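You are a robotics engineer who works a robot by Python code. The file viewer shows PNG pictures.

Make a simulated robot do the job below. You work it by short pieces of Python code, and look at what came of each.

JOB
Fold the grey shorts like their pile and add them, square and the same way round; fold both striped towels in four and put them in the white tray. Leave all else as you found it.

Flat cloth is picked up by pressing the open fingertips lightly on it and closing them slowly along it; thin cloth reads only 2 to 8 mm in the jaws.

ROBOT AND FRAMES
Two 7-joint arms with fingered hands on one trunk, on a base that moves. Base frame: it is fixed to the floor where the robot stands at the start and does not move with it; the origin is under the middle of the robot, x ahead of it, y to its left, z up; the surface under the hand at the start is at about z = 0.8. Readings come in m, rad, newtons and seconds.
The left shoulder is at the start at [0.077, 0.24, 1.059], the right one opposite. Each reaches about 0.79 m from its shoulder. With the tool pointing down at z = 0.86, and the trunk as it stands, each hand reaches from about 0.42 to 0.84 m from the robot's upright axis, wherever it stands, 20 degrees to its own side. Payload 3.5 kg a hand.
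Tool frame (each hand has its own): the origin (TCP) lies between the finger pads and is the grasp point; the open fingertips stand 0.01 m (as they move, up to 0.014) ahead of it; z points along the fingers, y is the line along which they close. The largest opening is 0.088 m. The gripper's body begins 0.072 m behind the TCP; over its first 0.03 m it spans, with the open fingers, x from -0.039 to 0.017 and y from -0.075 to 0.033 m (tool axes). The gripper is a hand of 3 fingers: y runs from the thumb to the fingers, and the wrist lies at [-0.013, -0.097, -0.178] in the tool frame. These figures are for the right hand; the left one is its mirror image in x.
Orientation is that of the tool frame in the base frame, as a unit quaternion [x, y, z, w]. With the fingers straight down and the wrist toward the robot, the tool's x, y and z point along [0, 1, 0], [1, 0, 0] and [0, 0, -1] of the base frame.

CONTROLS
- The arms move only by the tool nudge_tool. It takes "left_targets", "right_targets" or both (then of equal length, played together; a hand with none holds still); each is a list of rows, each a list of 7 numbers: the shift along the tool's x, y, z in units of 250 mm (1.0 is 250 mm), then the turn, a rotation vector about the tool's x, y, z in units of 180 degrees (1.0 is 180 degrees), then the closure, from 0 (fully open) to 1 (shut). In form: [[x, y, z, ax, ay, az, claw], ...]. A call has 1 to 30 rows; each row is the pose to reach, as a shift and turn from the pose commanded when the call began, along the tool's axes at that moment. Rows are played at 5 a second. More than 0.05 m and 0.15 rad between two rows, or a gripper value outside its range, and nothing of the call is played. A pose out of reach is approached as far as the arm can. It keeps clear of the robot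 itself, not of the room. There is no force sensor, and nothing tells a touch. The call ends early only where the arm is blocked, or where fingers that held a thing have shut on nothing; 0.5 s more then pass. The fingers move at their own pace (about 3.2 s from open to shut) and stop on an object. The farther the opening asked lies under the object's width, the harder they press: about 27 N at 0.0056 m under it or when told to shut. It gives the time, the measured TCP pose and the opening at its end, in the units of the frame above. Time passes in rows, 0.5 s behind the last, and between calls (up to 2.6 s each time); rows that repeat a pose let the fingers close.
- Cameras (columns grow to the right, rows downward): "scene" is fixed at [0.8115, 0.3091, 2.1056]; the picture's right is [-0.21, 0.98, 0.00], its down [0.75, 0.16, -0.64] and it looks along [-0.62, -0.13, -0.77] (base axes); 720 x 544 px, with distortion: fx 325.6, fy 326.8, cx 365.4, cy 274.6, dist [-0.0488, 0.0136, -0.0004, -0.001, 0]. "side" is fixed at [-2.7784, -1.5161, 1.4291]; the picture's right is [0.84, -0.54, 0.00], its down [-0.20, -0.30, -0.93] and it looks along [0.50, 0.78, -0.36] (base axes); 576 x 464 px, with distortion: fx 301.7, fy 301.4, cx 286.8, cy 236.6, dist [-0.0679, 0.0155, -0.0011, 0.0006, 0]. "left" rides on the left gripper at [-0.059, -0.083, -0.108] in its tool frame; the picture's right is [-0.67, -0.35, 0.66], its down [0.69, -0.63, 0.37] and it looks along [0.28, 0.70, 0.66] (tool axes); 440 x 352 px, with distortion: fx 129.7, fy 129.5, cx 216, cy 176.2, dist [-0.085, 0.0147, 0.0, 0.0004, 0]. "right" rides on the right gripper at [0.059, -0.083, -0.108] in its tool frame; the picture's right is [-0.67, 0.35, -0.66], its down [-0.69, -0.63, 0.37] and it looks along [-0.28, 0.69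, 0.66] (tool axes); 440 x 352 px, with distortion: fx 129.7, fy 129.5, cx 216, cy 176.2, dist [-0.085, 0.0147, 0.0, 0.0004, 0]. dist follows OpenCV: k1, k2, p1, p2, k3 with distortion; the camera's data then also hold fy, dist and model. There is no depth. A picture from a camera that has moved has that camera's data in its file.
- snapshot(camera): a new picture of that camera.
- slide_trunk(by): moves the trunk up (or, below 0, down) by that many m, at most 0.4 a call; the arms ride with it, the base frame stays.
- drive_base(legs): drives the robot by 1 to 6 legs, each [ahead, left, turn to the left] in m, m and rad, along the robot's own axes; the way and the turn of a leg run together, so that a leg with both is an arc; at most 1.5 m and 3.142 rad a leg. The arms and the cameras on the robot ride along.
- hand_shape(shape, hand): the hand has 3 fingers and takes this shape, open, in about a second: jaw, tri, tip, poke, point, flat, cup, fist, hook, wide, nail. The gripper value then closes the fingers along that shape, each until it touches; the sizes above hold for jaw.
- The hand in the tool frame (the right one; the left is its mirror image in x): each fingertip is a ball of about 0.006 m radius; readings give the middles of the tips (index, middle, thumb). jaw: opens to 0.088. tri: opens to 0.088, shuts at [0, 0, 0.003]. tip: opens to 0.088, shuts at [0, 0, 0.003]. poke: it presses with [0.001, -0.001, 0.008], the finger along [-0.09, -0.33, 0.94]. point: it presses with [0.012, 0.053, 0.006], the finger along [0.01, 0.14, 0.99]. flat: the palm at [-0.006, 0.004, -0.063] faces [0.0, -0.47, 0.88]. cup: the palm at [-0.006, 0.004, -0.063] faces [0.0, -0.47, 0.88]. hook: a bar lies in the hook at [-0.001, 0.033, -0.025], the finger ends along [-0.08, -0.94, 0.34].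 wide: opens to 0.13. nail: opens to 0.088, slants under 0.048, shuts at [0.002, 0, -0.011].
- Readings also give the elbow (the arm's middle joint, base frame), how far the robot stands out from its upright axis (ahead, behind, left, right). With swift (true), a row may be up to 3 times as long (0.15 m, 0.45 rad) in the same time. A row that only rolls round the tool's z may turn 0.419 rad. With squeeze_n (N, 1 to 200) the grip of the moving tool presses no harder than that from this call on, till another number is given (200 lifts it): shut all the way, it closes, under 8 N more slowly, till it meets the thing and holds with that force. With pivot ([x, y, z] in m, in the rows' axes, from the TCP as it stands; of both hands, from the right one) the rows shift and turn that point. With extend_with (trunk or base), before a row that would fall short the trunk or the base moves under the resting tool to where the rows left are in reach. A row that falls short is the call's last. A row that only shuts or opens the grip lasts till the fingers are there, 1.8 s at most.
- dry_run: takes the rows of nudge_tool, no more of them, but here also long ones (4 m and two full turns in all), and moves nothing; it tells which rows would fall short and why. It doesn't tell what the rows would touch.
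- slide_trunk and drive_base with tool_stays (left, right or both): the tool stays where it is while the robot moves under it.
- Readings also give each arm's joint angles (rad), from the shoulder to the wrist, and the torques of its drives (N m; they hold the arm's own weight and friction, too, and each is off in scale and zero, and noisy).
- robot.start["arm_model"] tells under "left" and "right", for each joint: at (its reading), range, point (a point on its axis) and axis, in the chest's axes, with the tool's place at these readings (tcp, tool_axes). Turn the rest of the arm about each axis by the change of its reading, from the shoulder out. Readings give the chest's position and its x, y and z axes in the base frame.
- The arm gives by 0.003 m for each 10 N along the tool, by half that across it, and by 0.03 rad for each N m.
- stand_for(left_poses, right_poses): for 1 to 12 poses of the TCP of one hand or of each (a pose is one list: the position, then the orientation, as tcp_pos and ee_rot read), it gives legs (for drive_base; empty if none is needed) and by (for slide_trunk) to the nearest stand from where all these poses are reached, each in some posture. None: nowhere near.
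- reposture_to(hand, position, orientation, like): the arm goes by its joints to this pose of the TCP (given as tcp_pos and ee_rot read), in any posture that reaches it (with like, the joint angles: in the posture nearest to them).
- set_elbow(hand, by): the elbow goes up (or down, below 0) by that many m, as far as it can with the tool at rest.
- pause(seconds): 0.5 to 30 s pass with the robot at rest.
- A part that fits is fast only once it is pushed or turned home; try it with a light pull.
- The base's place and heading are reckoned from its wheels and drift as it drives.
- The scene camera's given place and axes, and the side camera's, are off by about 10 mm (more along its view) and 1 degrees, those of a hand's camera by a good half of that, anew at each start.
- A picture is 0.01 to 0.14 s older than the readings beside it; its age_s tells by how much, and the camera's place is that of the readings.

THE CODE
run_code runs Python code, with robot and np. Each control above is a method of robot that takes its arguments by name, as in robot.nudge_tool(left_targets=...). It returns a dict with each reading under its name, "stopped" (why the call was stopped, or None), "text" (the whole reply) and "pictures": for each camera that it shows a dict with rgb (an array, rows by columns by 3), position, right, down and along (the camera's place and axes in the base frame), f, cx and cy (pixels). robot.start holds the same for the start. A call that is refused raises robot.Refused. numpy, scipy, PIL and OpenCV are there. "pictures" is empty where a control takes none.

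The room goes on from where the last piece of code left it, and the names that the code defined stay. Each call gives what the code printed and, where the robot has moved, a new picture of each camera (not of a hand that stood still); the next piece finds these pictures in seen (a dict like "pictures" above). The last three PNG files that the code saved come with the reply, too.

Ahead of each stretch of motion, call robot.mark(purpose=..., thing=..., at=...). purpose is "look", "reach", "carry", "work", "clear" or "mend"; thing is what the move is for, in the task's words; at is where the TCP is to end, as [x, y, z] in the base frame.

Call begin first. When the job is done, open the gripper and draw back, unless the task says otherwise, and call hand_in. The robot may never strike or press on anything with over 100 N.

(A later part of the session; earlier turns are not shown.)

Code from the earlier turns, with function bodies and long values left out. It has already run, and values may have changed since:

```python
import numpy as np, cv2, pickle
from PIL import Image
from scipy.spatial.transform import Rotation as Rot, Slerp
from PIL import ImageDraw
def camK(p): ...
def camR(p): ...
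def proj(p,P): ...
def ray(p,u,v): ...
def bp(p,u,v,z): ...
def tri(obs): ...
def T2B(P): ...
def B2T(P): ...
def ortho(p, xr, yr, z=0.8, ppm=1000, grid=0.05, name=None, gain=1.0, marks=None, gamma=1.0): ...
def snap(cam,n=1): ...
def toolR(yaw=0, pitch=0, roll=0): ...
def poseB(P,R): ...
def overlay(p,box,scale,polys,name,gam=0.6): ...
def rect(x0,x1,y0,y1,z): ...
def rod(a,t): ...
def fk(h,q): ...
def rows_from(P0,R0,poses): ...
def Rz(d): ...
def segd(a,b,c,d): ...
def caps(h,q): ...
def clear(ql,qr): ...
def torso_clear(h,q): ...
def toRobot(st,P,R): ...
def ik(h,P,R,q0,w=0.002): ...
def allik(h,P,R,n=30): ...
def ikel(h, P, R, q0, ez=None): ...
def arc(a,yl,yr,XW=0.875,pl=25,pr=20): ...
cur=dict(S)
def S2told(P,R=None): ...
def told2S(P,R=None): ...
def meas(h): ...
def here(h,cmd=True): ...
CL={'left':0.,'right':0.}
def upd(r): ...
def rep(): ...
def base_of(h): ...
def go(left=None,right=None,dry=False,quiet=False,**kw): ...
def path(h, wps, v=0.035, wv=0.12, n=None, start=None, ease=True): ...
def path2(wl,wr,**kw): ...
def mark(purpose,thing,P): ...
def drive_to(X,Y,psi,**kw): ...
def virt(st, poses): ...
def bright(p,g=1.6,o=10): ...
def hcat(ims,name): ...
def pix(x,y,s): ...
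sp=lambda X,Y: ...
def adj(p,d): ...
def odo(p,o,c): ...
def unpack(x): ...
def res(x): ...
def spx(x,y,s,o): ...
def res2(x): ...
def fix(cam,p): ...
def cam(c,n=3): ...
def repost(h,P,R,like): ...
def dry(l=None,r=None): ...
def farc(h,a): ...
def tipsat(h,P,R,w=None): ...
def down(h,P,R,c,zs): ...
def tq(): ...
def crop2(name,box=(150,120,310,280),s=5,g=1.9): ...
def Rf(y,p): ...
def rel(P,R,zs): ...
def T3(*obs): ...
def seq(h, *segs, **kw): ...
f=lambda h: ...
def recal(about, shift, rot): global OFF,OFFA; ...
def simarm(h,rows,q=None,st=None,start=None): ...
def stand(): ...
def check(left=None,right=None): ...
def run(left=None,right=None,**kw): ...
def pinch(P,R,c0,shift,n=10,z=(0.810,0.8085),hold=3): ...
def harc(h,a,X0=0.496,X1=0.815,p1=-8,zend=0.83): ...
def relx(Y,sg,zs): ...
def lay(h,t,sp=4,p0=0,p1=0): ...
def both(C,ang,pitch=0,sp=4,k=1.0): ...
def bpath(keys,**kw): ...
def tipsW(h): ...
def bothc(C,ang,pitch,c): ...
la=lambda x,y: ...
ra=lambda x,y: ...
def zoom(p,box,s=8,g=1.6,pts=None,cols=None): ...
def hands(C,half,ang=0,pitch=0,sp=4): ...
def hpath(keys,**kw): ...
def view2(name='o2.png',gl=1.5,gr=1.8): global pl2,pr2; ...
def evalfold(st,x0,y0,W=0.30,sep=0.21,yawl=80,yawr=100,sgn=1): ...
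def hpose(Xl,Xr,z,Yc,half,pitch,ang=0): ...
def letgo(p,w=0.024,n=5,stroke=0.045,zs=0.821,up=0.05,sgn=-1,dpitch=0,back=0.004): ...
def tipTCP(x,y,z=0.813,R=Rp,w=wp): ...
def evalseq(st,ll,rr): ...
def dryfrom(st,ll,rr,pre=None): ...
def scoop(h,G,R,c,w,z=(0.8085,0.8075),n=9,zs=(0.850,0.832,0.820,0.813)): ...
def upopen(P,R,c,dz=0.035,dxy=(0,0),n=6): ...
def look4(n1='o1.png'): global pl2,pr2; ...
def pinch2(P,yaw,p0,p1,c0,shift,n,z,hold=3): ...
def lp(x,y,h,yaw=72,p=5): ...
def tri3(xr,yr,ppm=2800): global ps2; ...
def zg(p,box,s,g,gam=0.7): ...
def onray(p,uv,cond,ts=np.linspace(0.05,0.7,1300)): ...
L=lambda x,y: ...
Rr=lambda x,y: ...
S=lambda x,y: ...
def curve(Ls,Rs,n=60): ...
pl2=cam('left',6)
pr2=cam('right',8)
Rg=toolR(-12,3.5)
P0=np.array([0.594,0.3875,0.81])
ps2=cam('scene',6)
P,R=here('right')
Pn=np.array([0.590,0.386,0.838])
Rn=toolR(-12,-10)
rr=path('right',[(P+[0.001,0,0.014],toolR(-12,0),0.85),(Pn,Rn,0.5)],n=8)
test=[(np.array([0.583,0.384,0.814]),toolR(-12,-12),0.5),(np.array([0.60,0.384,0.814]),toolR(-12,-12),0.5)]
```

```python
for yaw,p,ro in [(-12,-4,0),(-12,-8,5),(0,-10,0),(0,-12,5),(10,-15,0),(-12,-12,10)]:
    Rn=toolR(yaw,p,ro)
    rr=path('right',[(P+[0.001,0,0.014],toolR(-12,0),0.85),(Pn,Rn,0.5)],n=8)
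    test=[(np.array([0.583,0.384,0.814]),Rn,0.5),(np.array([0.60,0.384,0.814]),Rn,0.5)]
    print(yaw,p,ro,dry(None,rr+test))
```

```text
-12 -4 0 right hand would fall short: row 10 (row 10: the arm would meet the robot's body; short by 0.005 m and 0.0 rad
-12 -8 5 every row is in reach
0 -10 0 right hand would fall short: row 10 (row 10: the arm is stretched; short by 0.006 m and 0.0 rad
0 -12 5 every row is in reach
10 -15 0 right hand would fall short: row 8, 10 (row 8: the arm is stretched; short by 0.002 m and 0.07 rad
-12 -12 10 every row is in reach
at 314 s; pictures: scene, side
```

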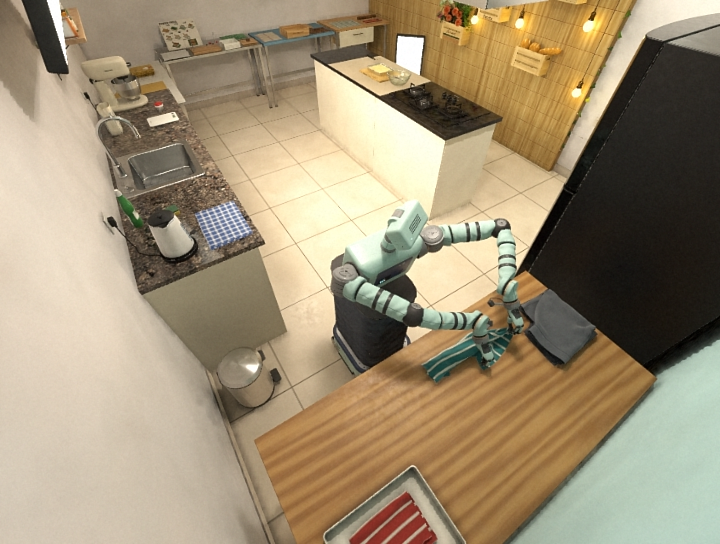

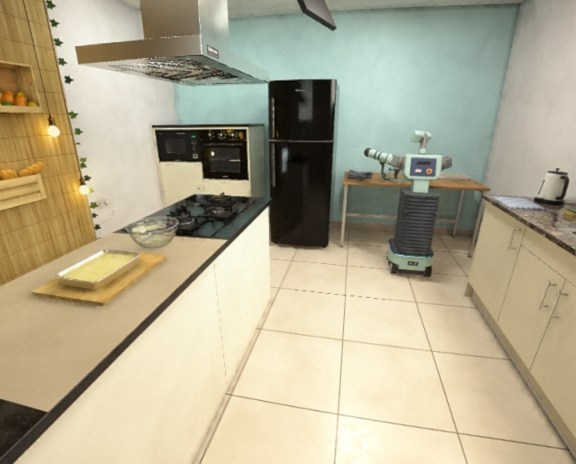

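```python
Rn=toolR(-12,-10,7);Pn=np.array([0.596,0.384,0.838])
rr=path('right',[(P+[0.002,0,0.014],toolR(-12,0,2),0.85),(Pn,Rn,0.55)],n=8)
if check(None,rr):
    mark('mend','teal towel, plain corner',Pn)
    go(right=rr)
    view2();ps2=cam('scene',4)
    hcat([ortho(bright(p,g),(0.52,0.65),(0.34,0.46),z=0.815,ppm=4600,grid=0.01,marks=list(tipsat('right',Pn,Rn)[:,:2])) for p,g in((pl2,1.5),(pr2,1.7),(ps2,1.5))],'o1.png')
```

```text
every row is in reach | right n8 elbow z>=1.06 Y 0.14..0.16 j4<=0.80 err 0.000
t 316.2 stopped None stand [-0.04   0.25  -0.036] chest z 1.0651
left [0.5602 0.5464 0.8954] w 0.0 cmd-meas [-0.2 -0.4 -0.4] rot 0.007 yaw -4 z [ 0.11 -0.01 -0.99] q [ 1.7   1.5  -1.54  1.92  1.31 -0.93  1.28] elbow [0.22 0.73 1.13]
right [0.5969 0.3841 0.8381] w 0.0368 cmd-meas [-0.9 -0.1 -0.1] rot 0.007 yaw -12 z [-0.14  0.16 -0.98] q [ 1.89  0.04 -1.49  0.66  1.69 -1.38  1.75] elbow [0.34 0.14 1.07]
at 316 s; pictures: scene, right, side, o2.png, o1.png
```

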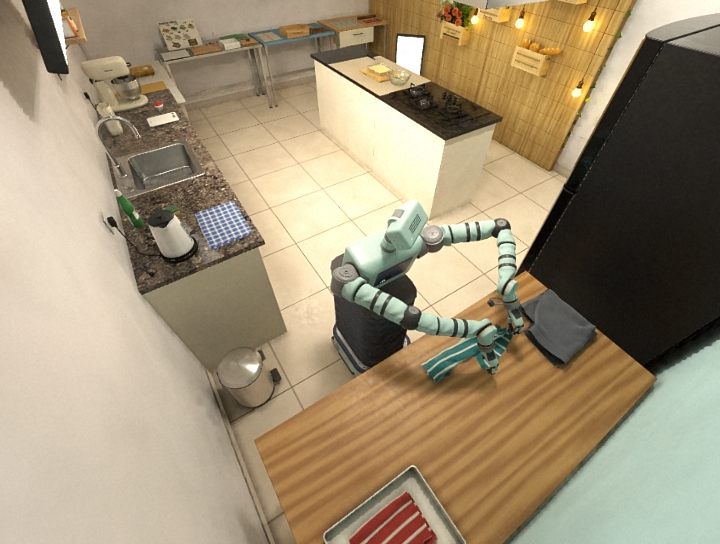

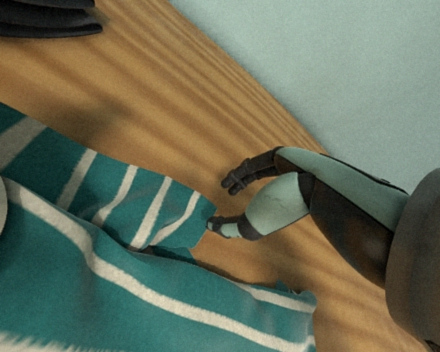

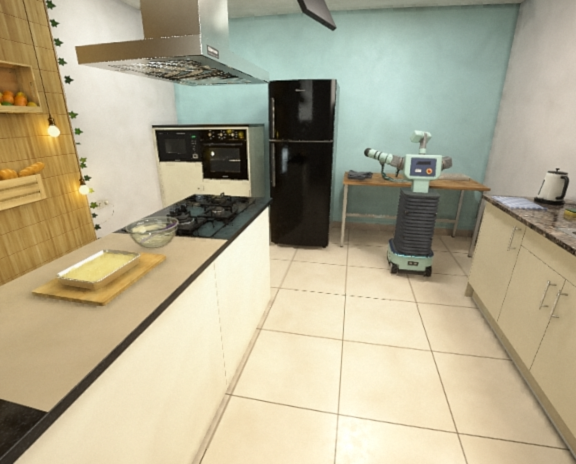

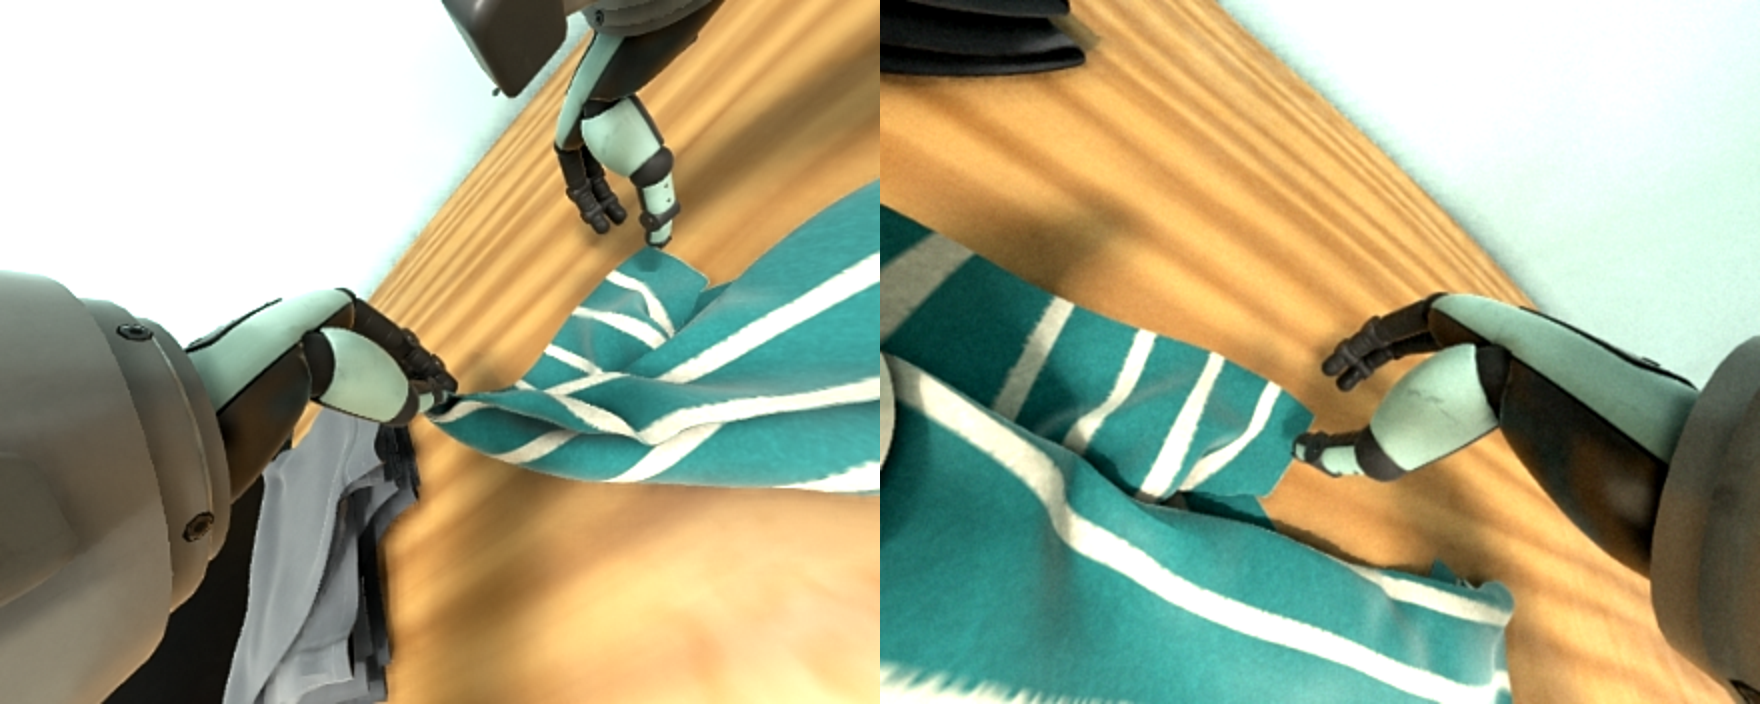

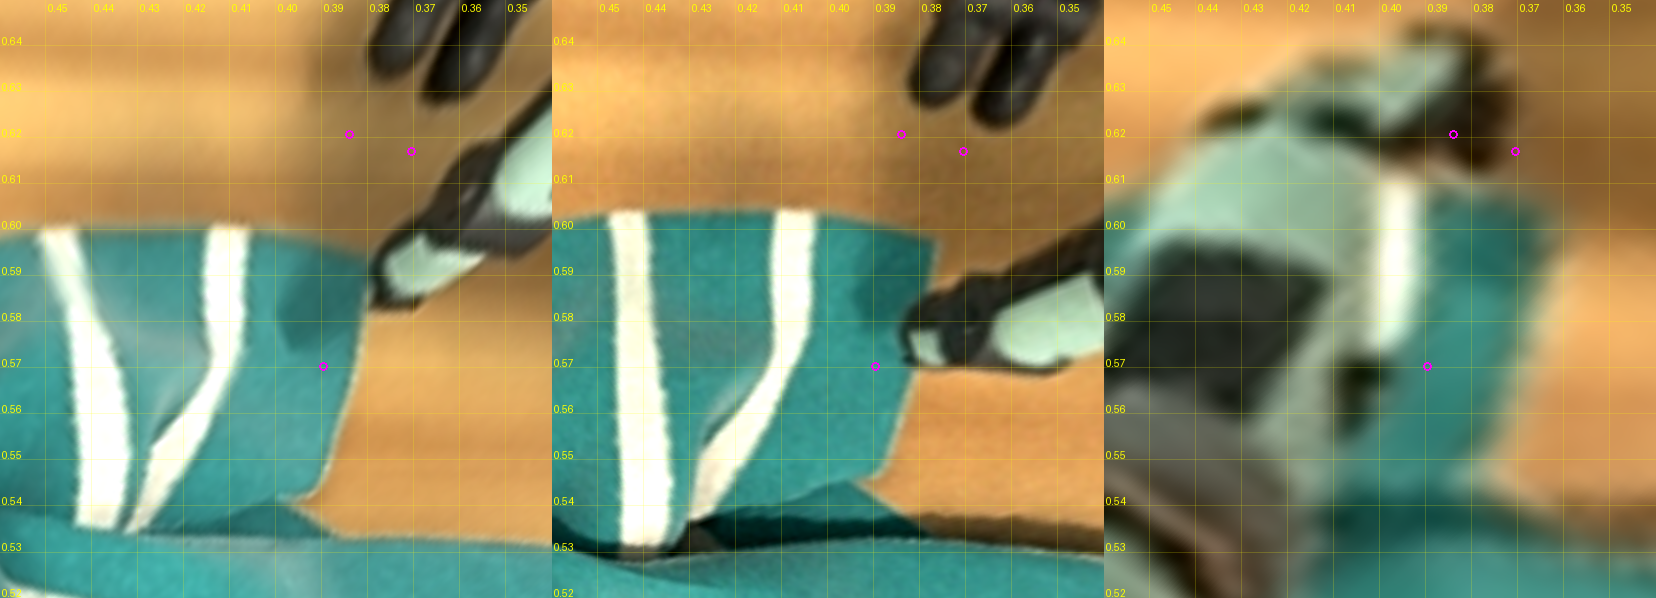

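```python
yaw=-13;w=0.044
Pg=np.array([0.5835,0.387,0.81]);Rg=toolR(yaw,0.7)
tp=tipsat('right',Pg,Rg,w);print(tp)
hcat([ortho(bright(p,g),(0.52,0.64),(0.34,0.46),z=0.803,ppm=4800,grid=0.01,marks=list(tp[:,:2])) for p,g in((pl2,1.5),(pr2,1.7),(ps2,1.5))],'o1.png')
```

```text
[[0.61193127 0.38556764 0.80814224]
 [0.6087359  0.37162921 0.80634237]
 [0.55621742 0.39319605 0.80795805]]
at 316 s; pictures: o1.png
```

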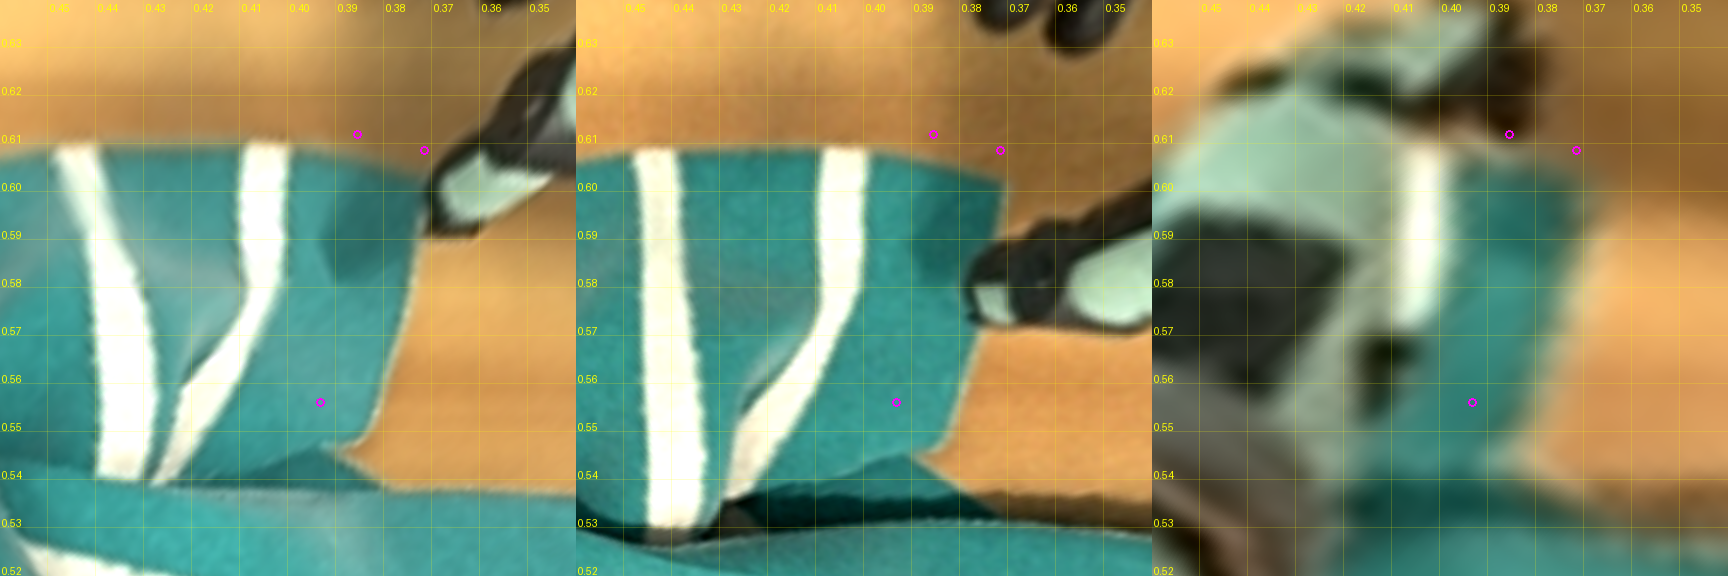

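```python
yaw=-13;c0=1-0.040/0.088
P0=np.array([0.5805,0.3895,0.81]);Rg=toolR(yaw,0.7)
rr=path('right',[(np.r_[P0[:2],0.822],Rg,c0)],n=4)+down('right',P0,Rg,c0,[0.815,0.8105,0.8078])+pinch2(P0,yaw,0.7,0.7,c0,-0.016,14,(0.8072,0.8078))
if check(None,rr):
    mark('mend','teal towel, plain corner',rr[-1][0])
    go(right=rr)
    print(cur['right_fingertips'])
    view2();ps2=cam('scene',4)
    hcat([zg(pr2,(165,165,255,255),10,2.0,0.75),ortho(bright(ps2,1.5),(0.50,0.65),(0.33,0.48),z=0.805,ppm=5400,grid=0.01)],'o1.png')
```

```text
every row is in reach | right n24 elbow z>=1.05 Y 0.15..0.16 j4<=0.83 err 0.000
t 321.1 stopped None stand [-0.04  0.25 -0.04] chest z 1.0652
left [0.56   0.5463 0.8955] w 0.0 cmd-meas [ 0.  -0.3 -0.5] rot 0.007 yaw -4 z [ 0.11 -0.01 -0.99] q [ 1.7   1.5  -1.54  1.92  1.31 -0.93  1.28] elbow [0.22 0.73 1.13]
right [0.5655 0.3927 0.8094] w 0.0066 cmd-meas [-0.6  0.4 -1.6] rot 0.006 yaw -13 z [ 0.02  0.   -1.  ] q [ 1.9  -0.   -1.64  0.84  1.54 -1.49  2.07] elbow [0.33 0.15 1.06]
[[0.0046, 0.0079, 0.0023], [-0.0072, 0.007, 0.0019], [0.0007, -0.0019, -0.0003]]
at 321 s; pictures: scene, right, side, o2.png, o1.png
```

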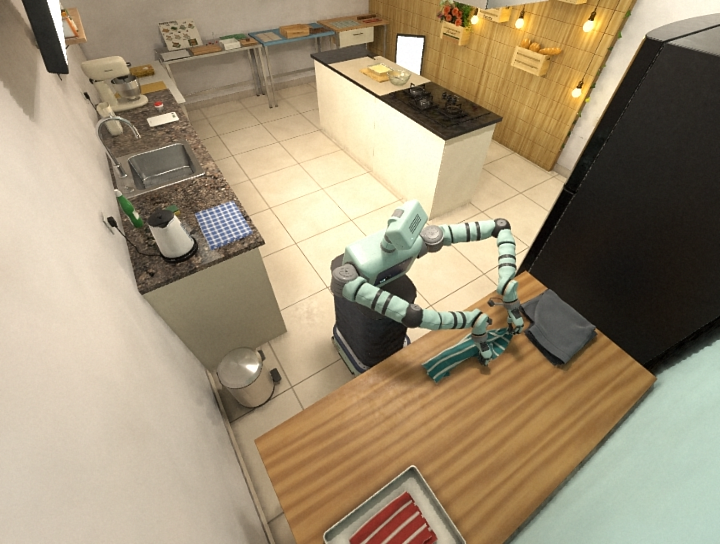

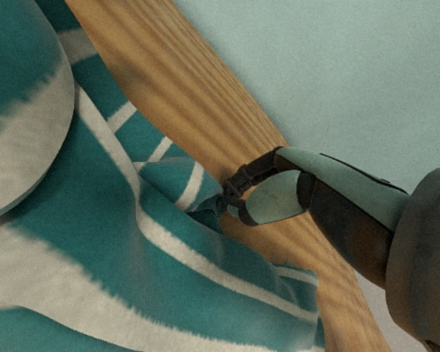

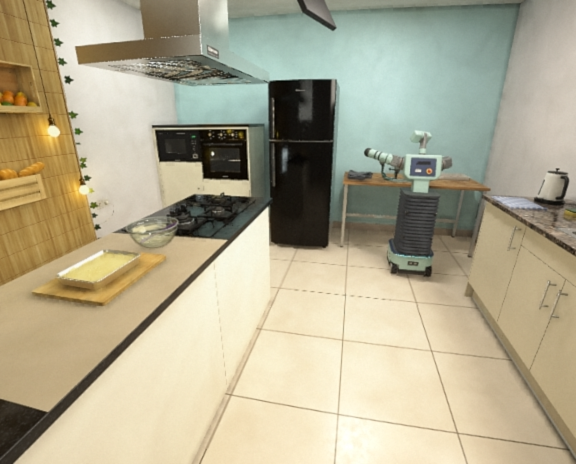

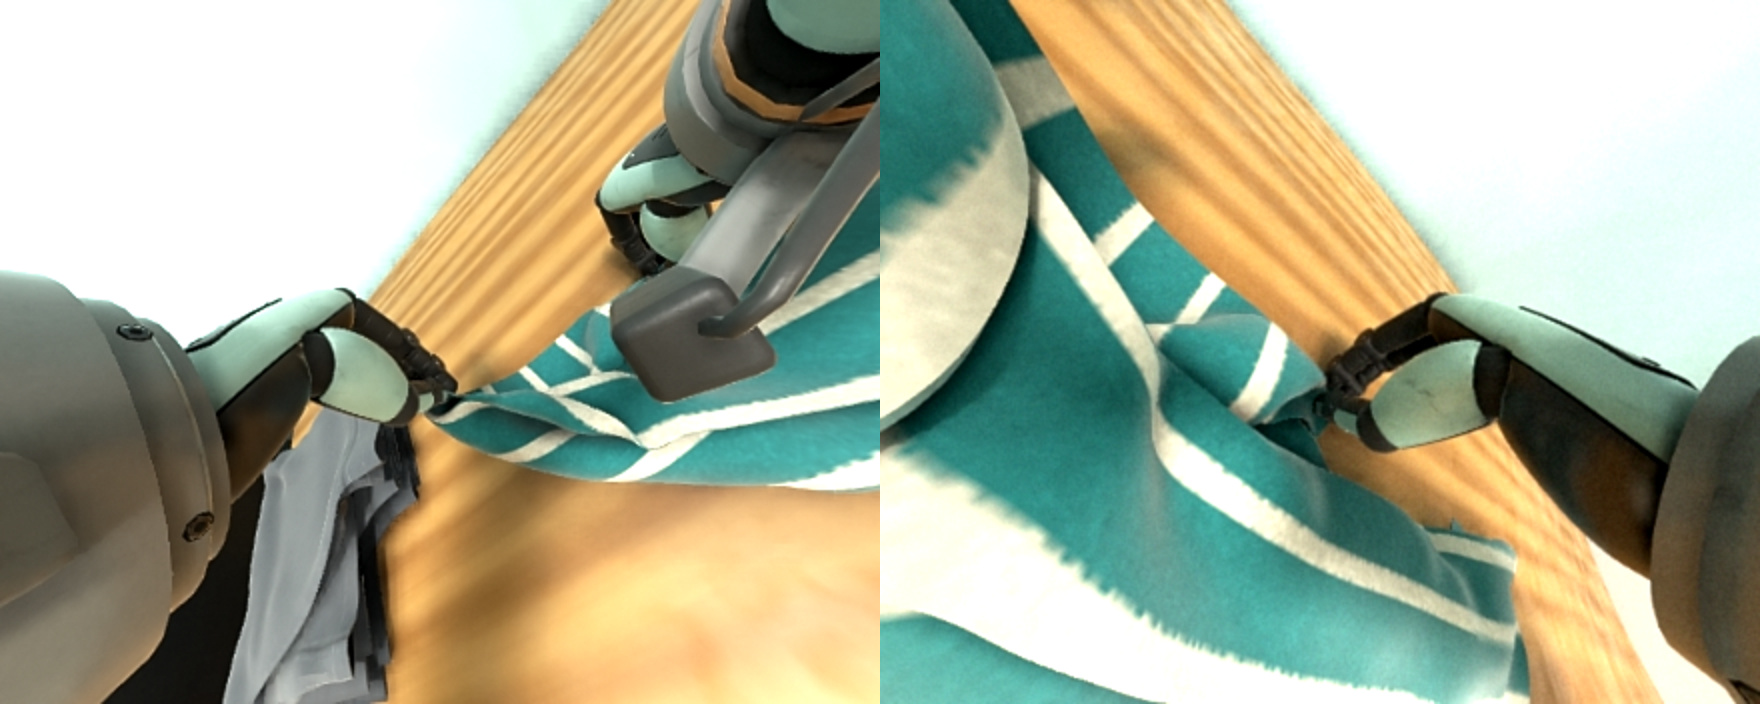

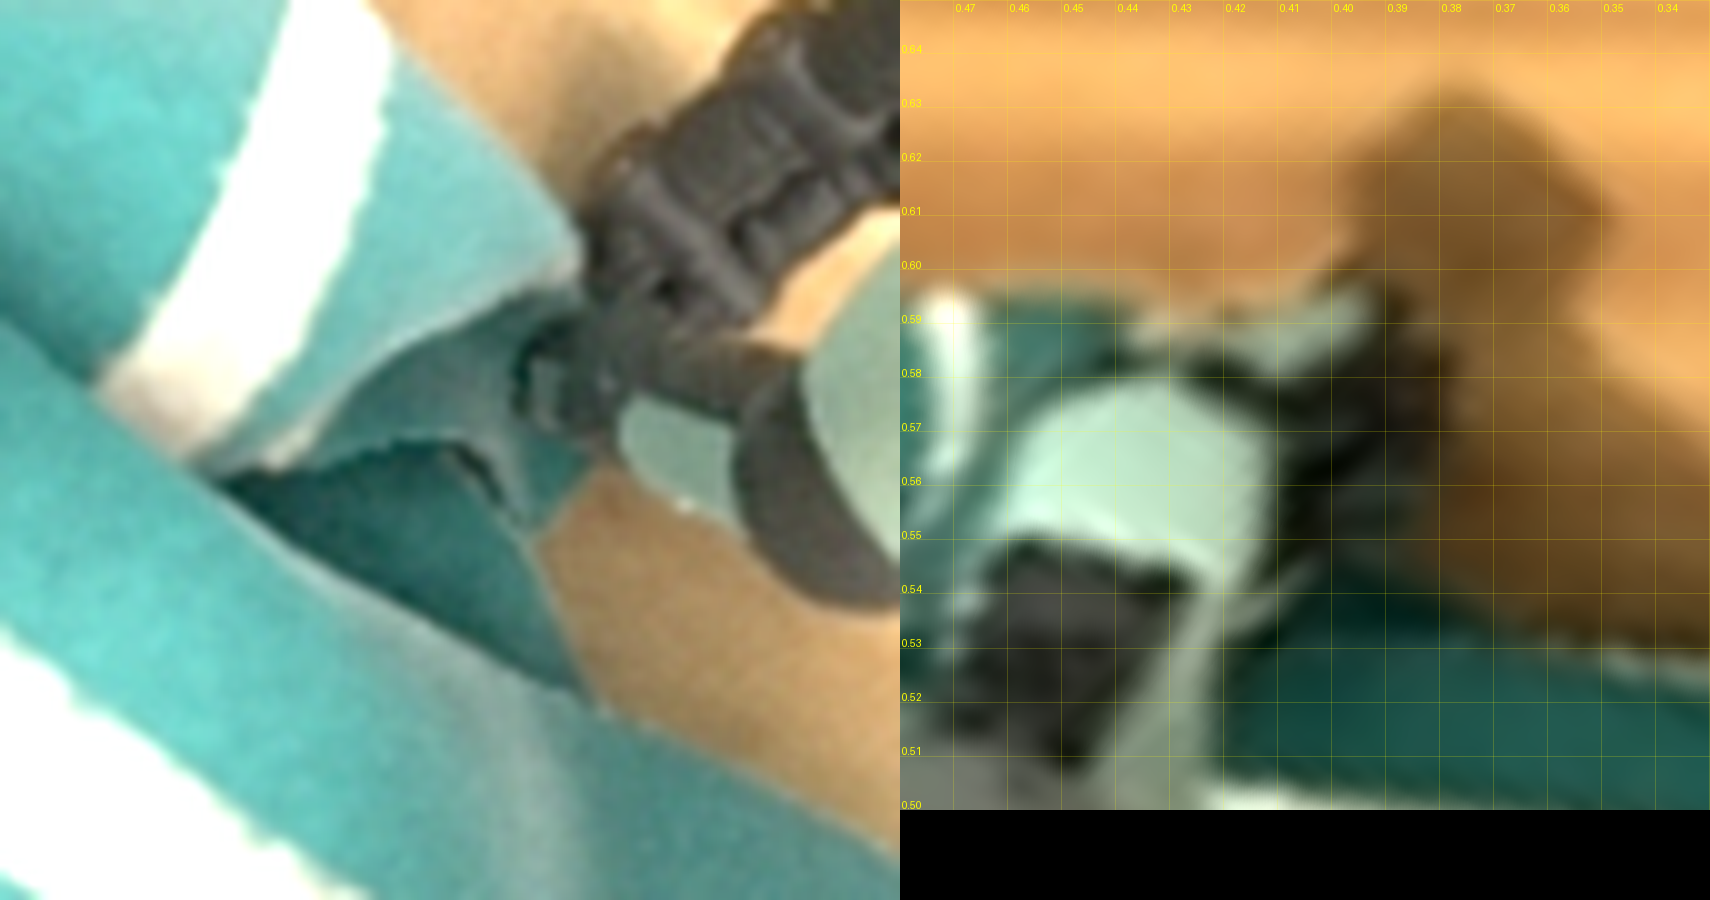

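```python
PR,RR=here('right');PL,RL=here('left')
k1=hands((0.555,0.44,0.96),0.092,0,10);k2=hands((0.50,0.35,1.12),0.1,0,25);k3=hands((0.41,0.285,1.31),0.105,0,42)
wl=[(PL+[0,0,0.012],RL,1),k1[0],k2[0],k3[0]];wr=[(PR+[0,-0.006,0.05],toolR(-8,4),1),k1[1],k2[1],k3[1]]
# equal timing for both hands
def sync(wl,wr,v=0.035):
    from scipy.interpolate import PchipInterpolator as PC
    S=[[told2S(*base_of(h))+(CL[h],)]+list(w) for h,w in (('left',wl),('right',wr))]
    d=np.max([np.maximum(np.linalg.norm(np.diff([a[0] for a in W],axis=0),axis=1)/v,(Rot.from_matrix([a[1] for a in W[1:]])*Rot.from_matrix([a[1] for a in W[:-1]]).inv()).magnitude()/0.12) for W in S],0)
    s=np.r_[0,np.cumsum(np.maximum(d,1e-3))];m=max(2,int(np.ceil(s[-1]*1.15)));u=np.arange(1,m+1)/m
    tt=np.linspace(0,1,400);e=min(0.3,2.0/m);vv=np.clip(np.minimum(tt,1-tt)/e,0,1)*0.75+0.25;cs=np.cumsum(vv);cs=(cs-cs[0])/(cs[-1]-cs[0]);t=np.clip(np.interp(u,tt,cs)*s[-1],0,s[-1])
    out={}
    for h,W in zip(('left','right'),S):
        Pp=PC(s,np.array([a[0] for a in W],float))(t) if len(W)>2 else W[0][0]+(W[1][0]-W[0][0])*(t/s[-1])[:,None]
        out[h]=list(zip(Pp,Slerp(s,Rot.from_matrix([a[1] for a in W]))(t).as_matrix(),np.interp(t,s,[a[2] for a in W])))
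    return out
pp=sync(wl,wr,0.03)
if check(**pp):
    mark('work','teal towel (lift and spread)',k3[1][0])
    go(**pp)
    view2();ps2=cam('scene',3)
    zg(ps2,(380,220,560,400),5,1.4,0.8).save('o1.png')
```

```text
every row is in reach | left n23 elbow z>=1.13 Y 0.68..0.74 j4<=2.23 err 0.000 | right n23 elbow z>=1.07 Y -0.12..0.15 j4<=2.06 err 0.000
t 326.9 stopped None stand [-0.041  0.248 -0.036] chest z 1.0652
left [0.4094 0.3884 1.3102] w 0.0 cmd-meas [ 0.6  1.6 -0.2] rot 0.004 yaw -4 z [ 0.67 -0.05 -0.74] q [ 2.59  1.4  -1.21  2.13  1.82 -1.81  1.83] elbow [0.18 0.68 1.27]
right [0.4102 0.179  1.3095] w 0.003 cmd-meas [-0.2  1.   0.5] rot 0.006 yaw 4 z [ 0.66  0.05 -0.75] q [ 2.69  1.17 -1.31  2.04  1.83 -1.87  2.01] elbow [ 0.2  -0.13  1.31]
at 329 s; pictures: scene, right, left, side, o2.png, o1.png
```

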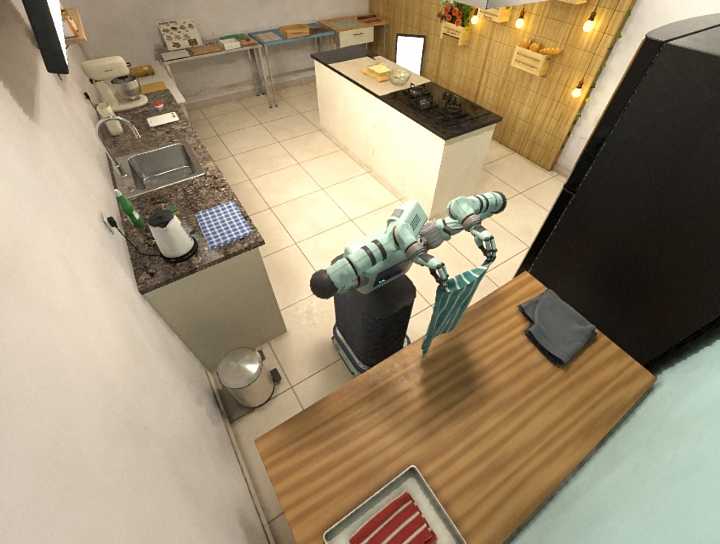

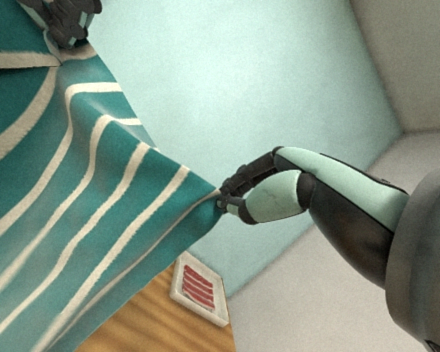

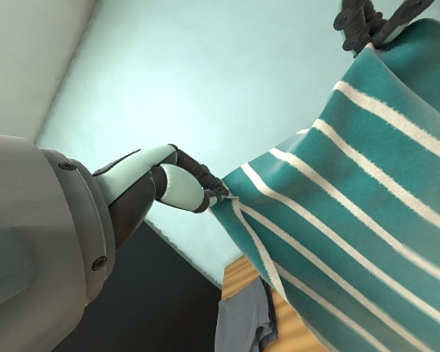

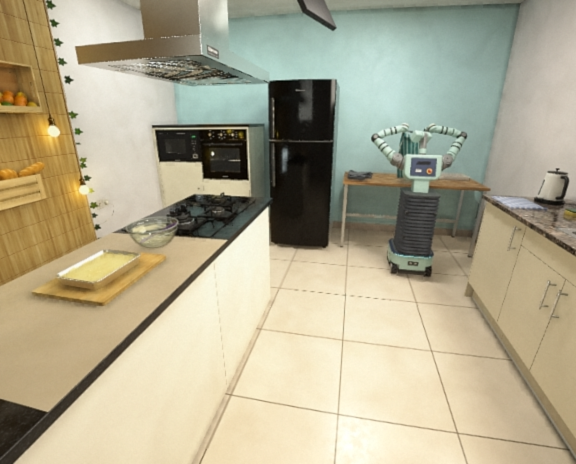

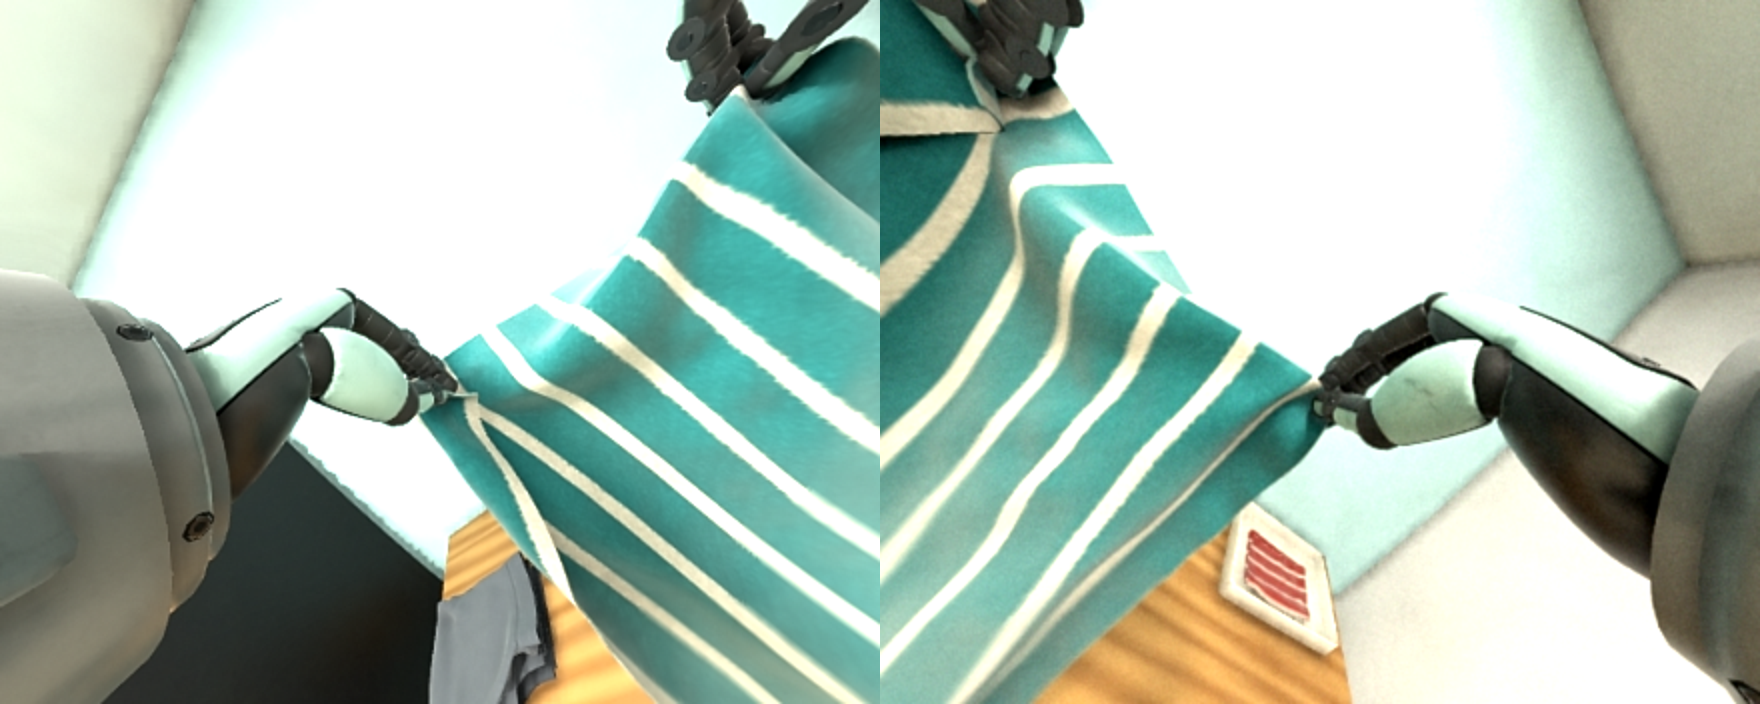

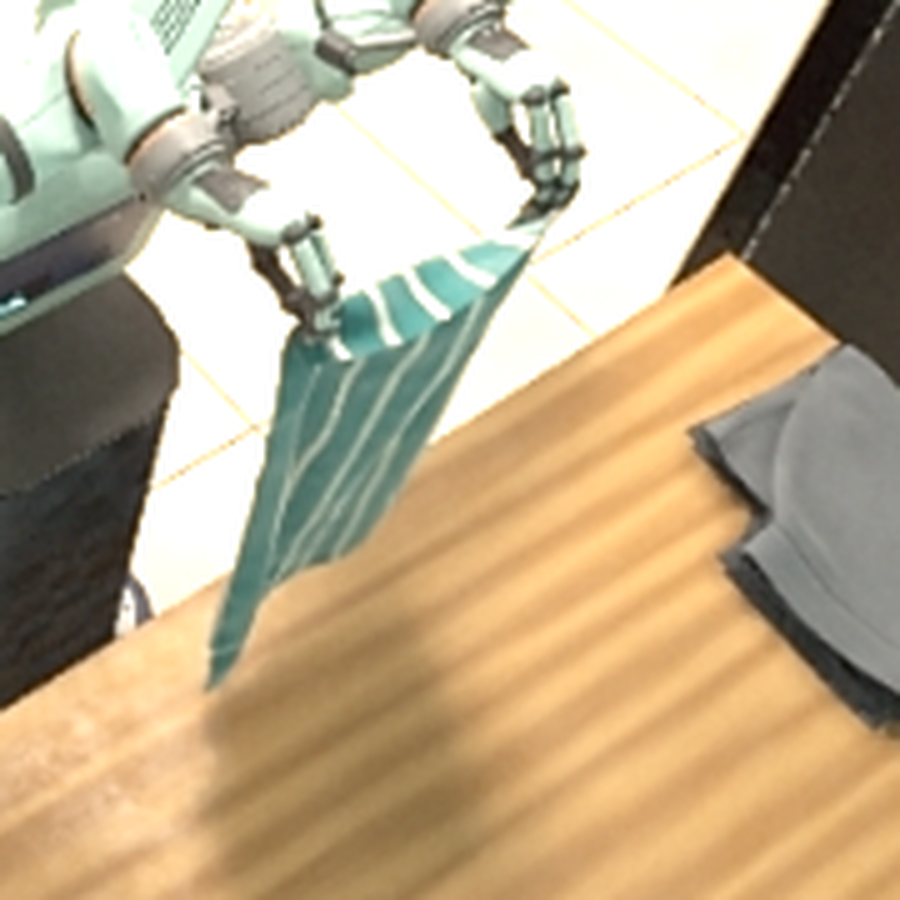

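```python
def vproj(p,X,yr,zr,ppm=1500,g=1.4):
    H=int((zr[1]-zr[0])*ppm);W=int((yr[1]-yr[0])*ppm)
    Z=zr[1]-(np.arange(H)+.5)/ppm;Y=yr[1]-(np.arange(W)+.5)/ppm
    ZZ,YY=np.meshgrid(Z,Y,indexing='ij');Pp=T2B(np.stack([np.full_like(ZZ,X),YY,ZZ],-1));uv=proj(p,Pp).astype(np.float32)
    c=(Pp-p['position'])@camR(p).T;uv[np.hypot(c[...,0],c[...,1])>2.6*c[...,2]]=-100
    im=cv2.remap(bright(p,g)['rgb'],uv[...,0],uv[...,1],cv2.INTER_CUBIC);I=Image.fromarray(im);d=ImageDraw.Draw(I,'RGBA')
    for z in np.arange(np.ceil(zr[0]/0.05)*0.05,zr[1],0.05): r=(zr[1]-z)*ppm;d.line([(0,r),(W,r)],fill=(255,255,0,50));d.text((2,r-11),'%.2f'%z,fill=(255,0,0,255))
    for y in np.arange(np.ceil(yr[0]/0.05)*0.05,yr[1],0.05): c_=(yr[1]-y)*ppm;d.line([(c_,0),(c_,H)],fill=(255,255,0,50));d.text((c_+2,2),'%.2f'%y,fill=(255,0,0,255))
    return I
hcat([vproj(p,0.41,(0.1,0.47),(0.8,1.38),g=g) for p,g in((pl2,1.4),(pr2,1.7),(ps2,1.4))],'o1.png')
hcat([zg(pl2,(190,160,300,300),7,1.5,0.8),zg(pr2,(0,0,130,140),7,1.8,0.8)],'o2.png')
print(cur['left_fingertips'],cur['right_fingertips'])
```

```text
[[-0.0053, 0.0016, 0.0028], [0.0047, 0.0055, 0.0035], [0.0009, 0.0018, 0.0005]] [[0.0052, 0.0082, 0.0024], [-0.0089, 0.0047, 0.0016], [0.0007, -0.0019, -0.0003]]
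at 329 s; pictures: o1.png, o2.png
```

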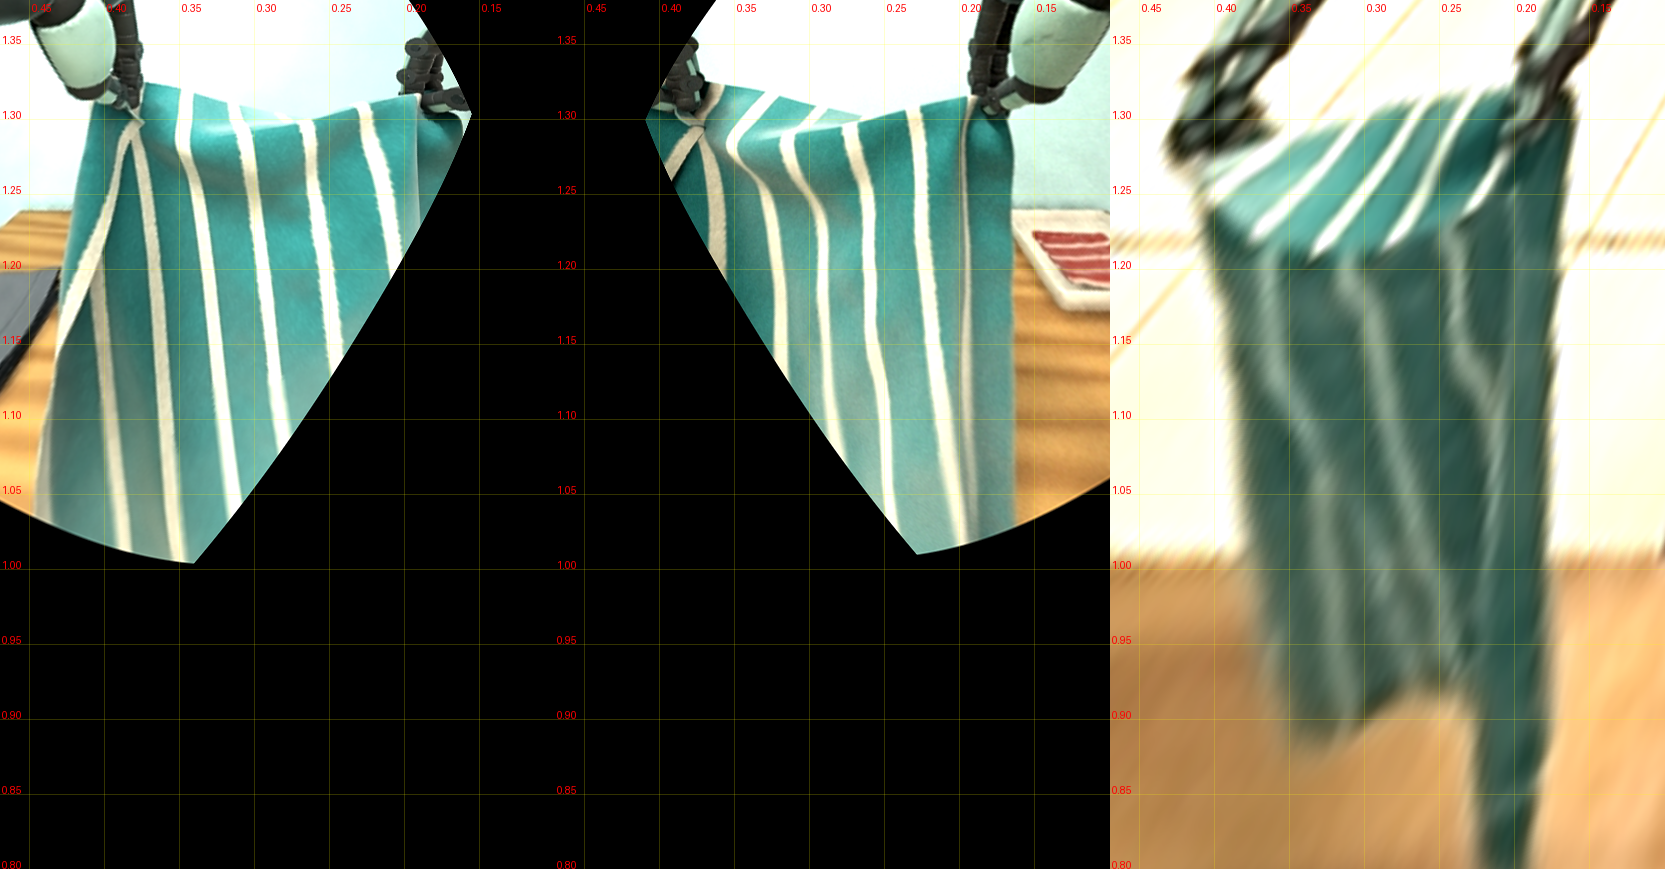

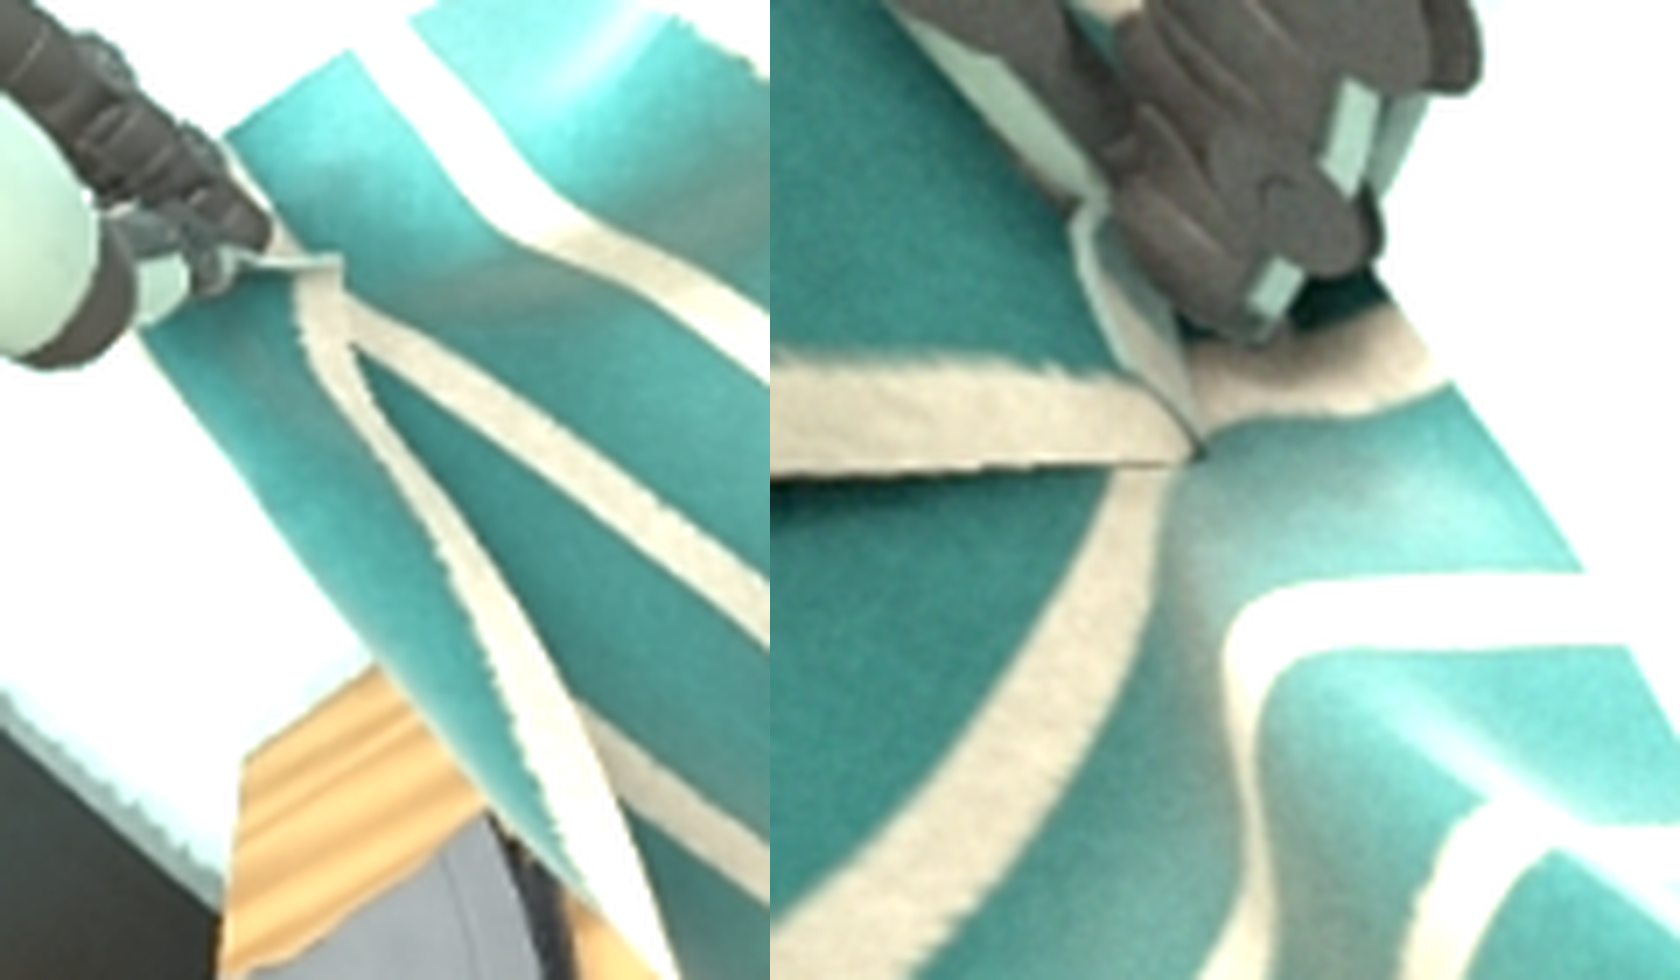

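```python
def Ry(t): return Rot.from_euler('y',-t,degrees=True).as_matrix()
def hp(X,z,th,half=0.135,Yc=0.282,yl=-80,dxl=0.0,dzl=0.0,thl=None,yr=2):
    return (np.array([X+dxl,Yc+half,z+dzl]),Ry(th if thl is None else thl)@toolR(yl,0),1),(np.array([X,Yc-half,z]),Ry(th)@toolR(yr,0),1)
def simseq(keys):
    W=[hp(*k) if isinstance(k,tuple) else hp(**k) for k in keys]
    pp=sync([w[0] for w in W],[w[1] for w in W])
    for h in pp:
        o=simarm(h,pp[h]);q=np.array([a[0] for a in o])
        print(h,'err',np.round([a[1] for a in o][::3],3));print(' elbow z',np.round([a[2][2] for a in o][::3],2),'Y',np.round([a[2][1] for a in o][::3],2));print(' qmin',np.round(q.min(0),2),'qmax',np.round(q.max(0),2))
    print(dry(pp['left'],pp['right']))
    return pp
print([ (np.round(j['range'],2)) for j in robot.start['arm_model']['left']['joints']] if 'joints' in robot.start['arm_model']['left'] else robot.start['arm_model']['left'].keys())
keys=[dict(X=0.77,z=1.29,th=62,thl=75),dict(X=0.745,z=1.255,th=55,thl=68),dict(X=0.65,z=1.205,th=42,thl=55),dict(X=0.53,z=1.12,th=22,thl=35),dict(X=0.42,z=1.02,th=5,thl=20),dict(X=0.48,z=1.01,th=5,thl=20),dict(X=0.66,z=0.84,th=5,thl=25),dict(X=0.69,z=0.818,th=5,thl=25)]
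_=simseq(keys)
```

```text
dict_keys(['at', 'range', 'point', 'axis', 'slides', 'tcp', 'tool_axes', '_ax', '_pt', '_rg'])
left err [0. 0. 0. 0. 0. 0. 0. 0. 0. 0. 0. 0. 0. 0.]
 elbow z [1.26 1.23 1.21 1.19 1.19 1.16 1.16 1.16 1.16 1.15 1.13 1.09 1.04 1.01] Y [0.68 0.66 0.62 0.57 0.53 0.59 0.66 0.7  0.73 0.75 0.72 0.7  0.66 0.6 ]
 qmin [ 1.42  0.68 -1.22  0.37  1.29 -1.71 -1.62] qmax [ 2.51  1.64 -0.73  2.23  2.2  -0.67  1.7 ]
right err [0. 0. 0. 0. 0. 0. 0. 0. 0. 0. 0. 0. 0. 0.]
 elbow z [1.3  1.26 1.24 1.22 1.21 1.2  1.22 1.23 1.23 1.23 1.2  1.15 1.1  1.06] Y [-0.12 -0.1  -0.06 -0.03 -0.02 -0.06 -0.11 -0.13 -0.15 -0.15 -0.14 -0.12
 -0.09 -0.05]
 qmin [ 1.72  0.65 -1.58  0.86  0.63 -1.82  1.33] qmax [ 2.62  1.2  -1.3   2.32  1.81 -0.77  2.14]
every row is in reach
at 331 s; pictures: scene, side
```

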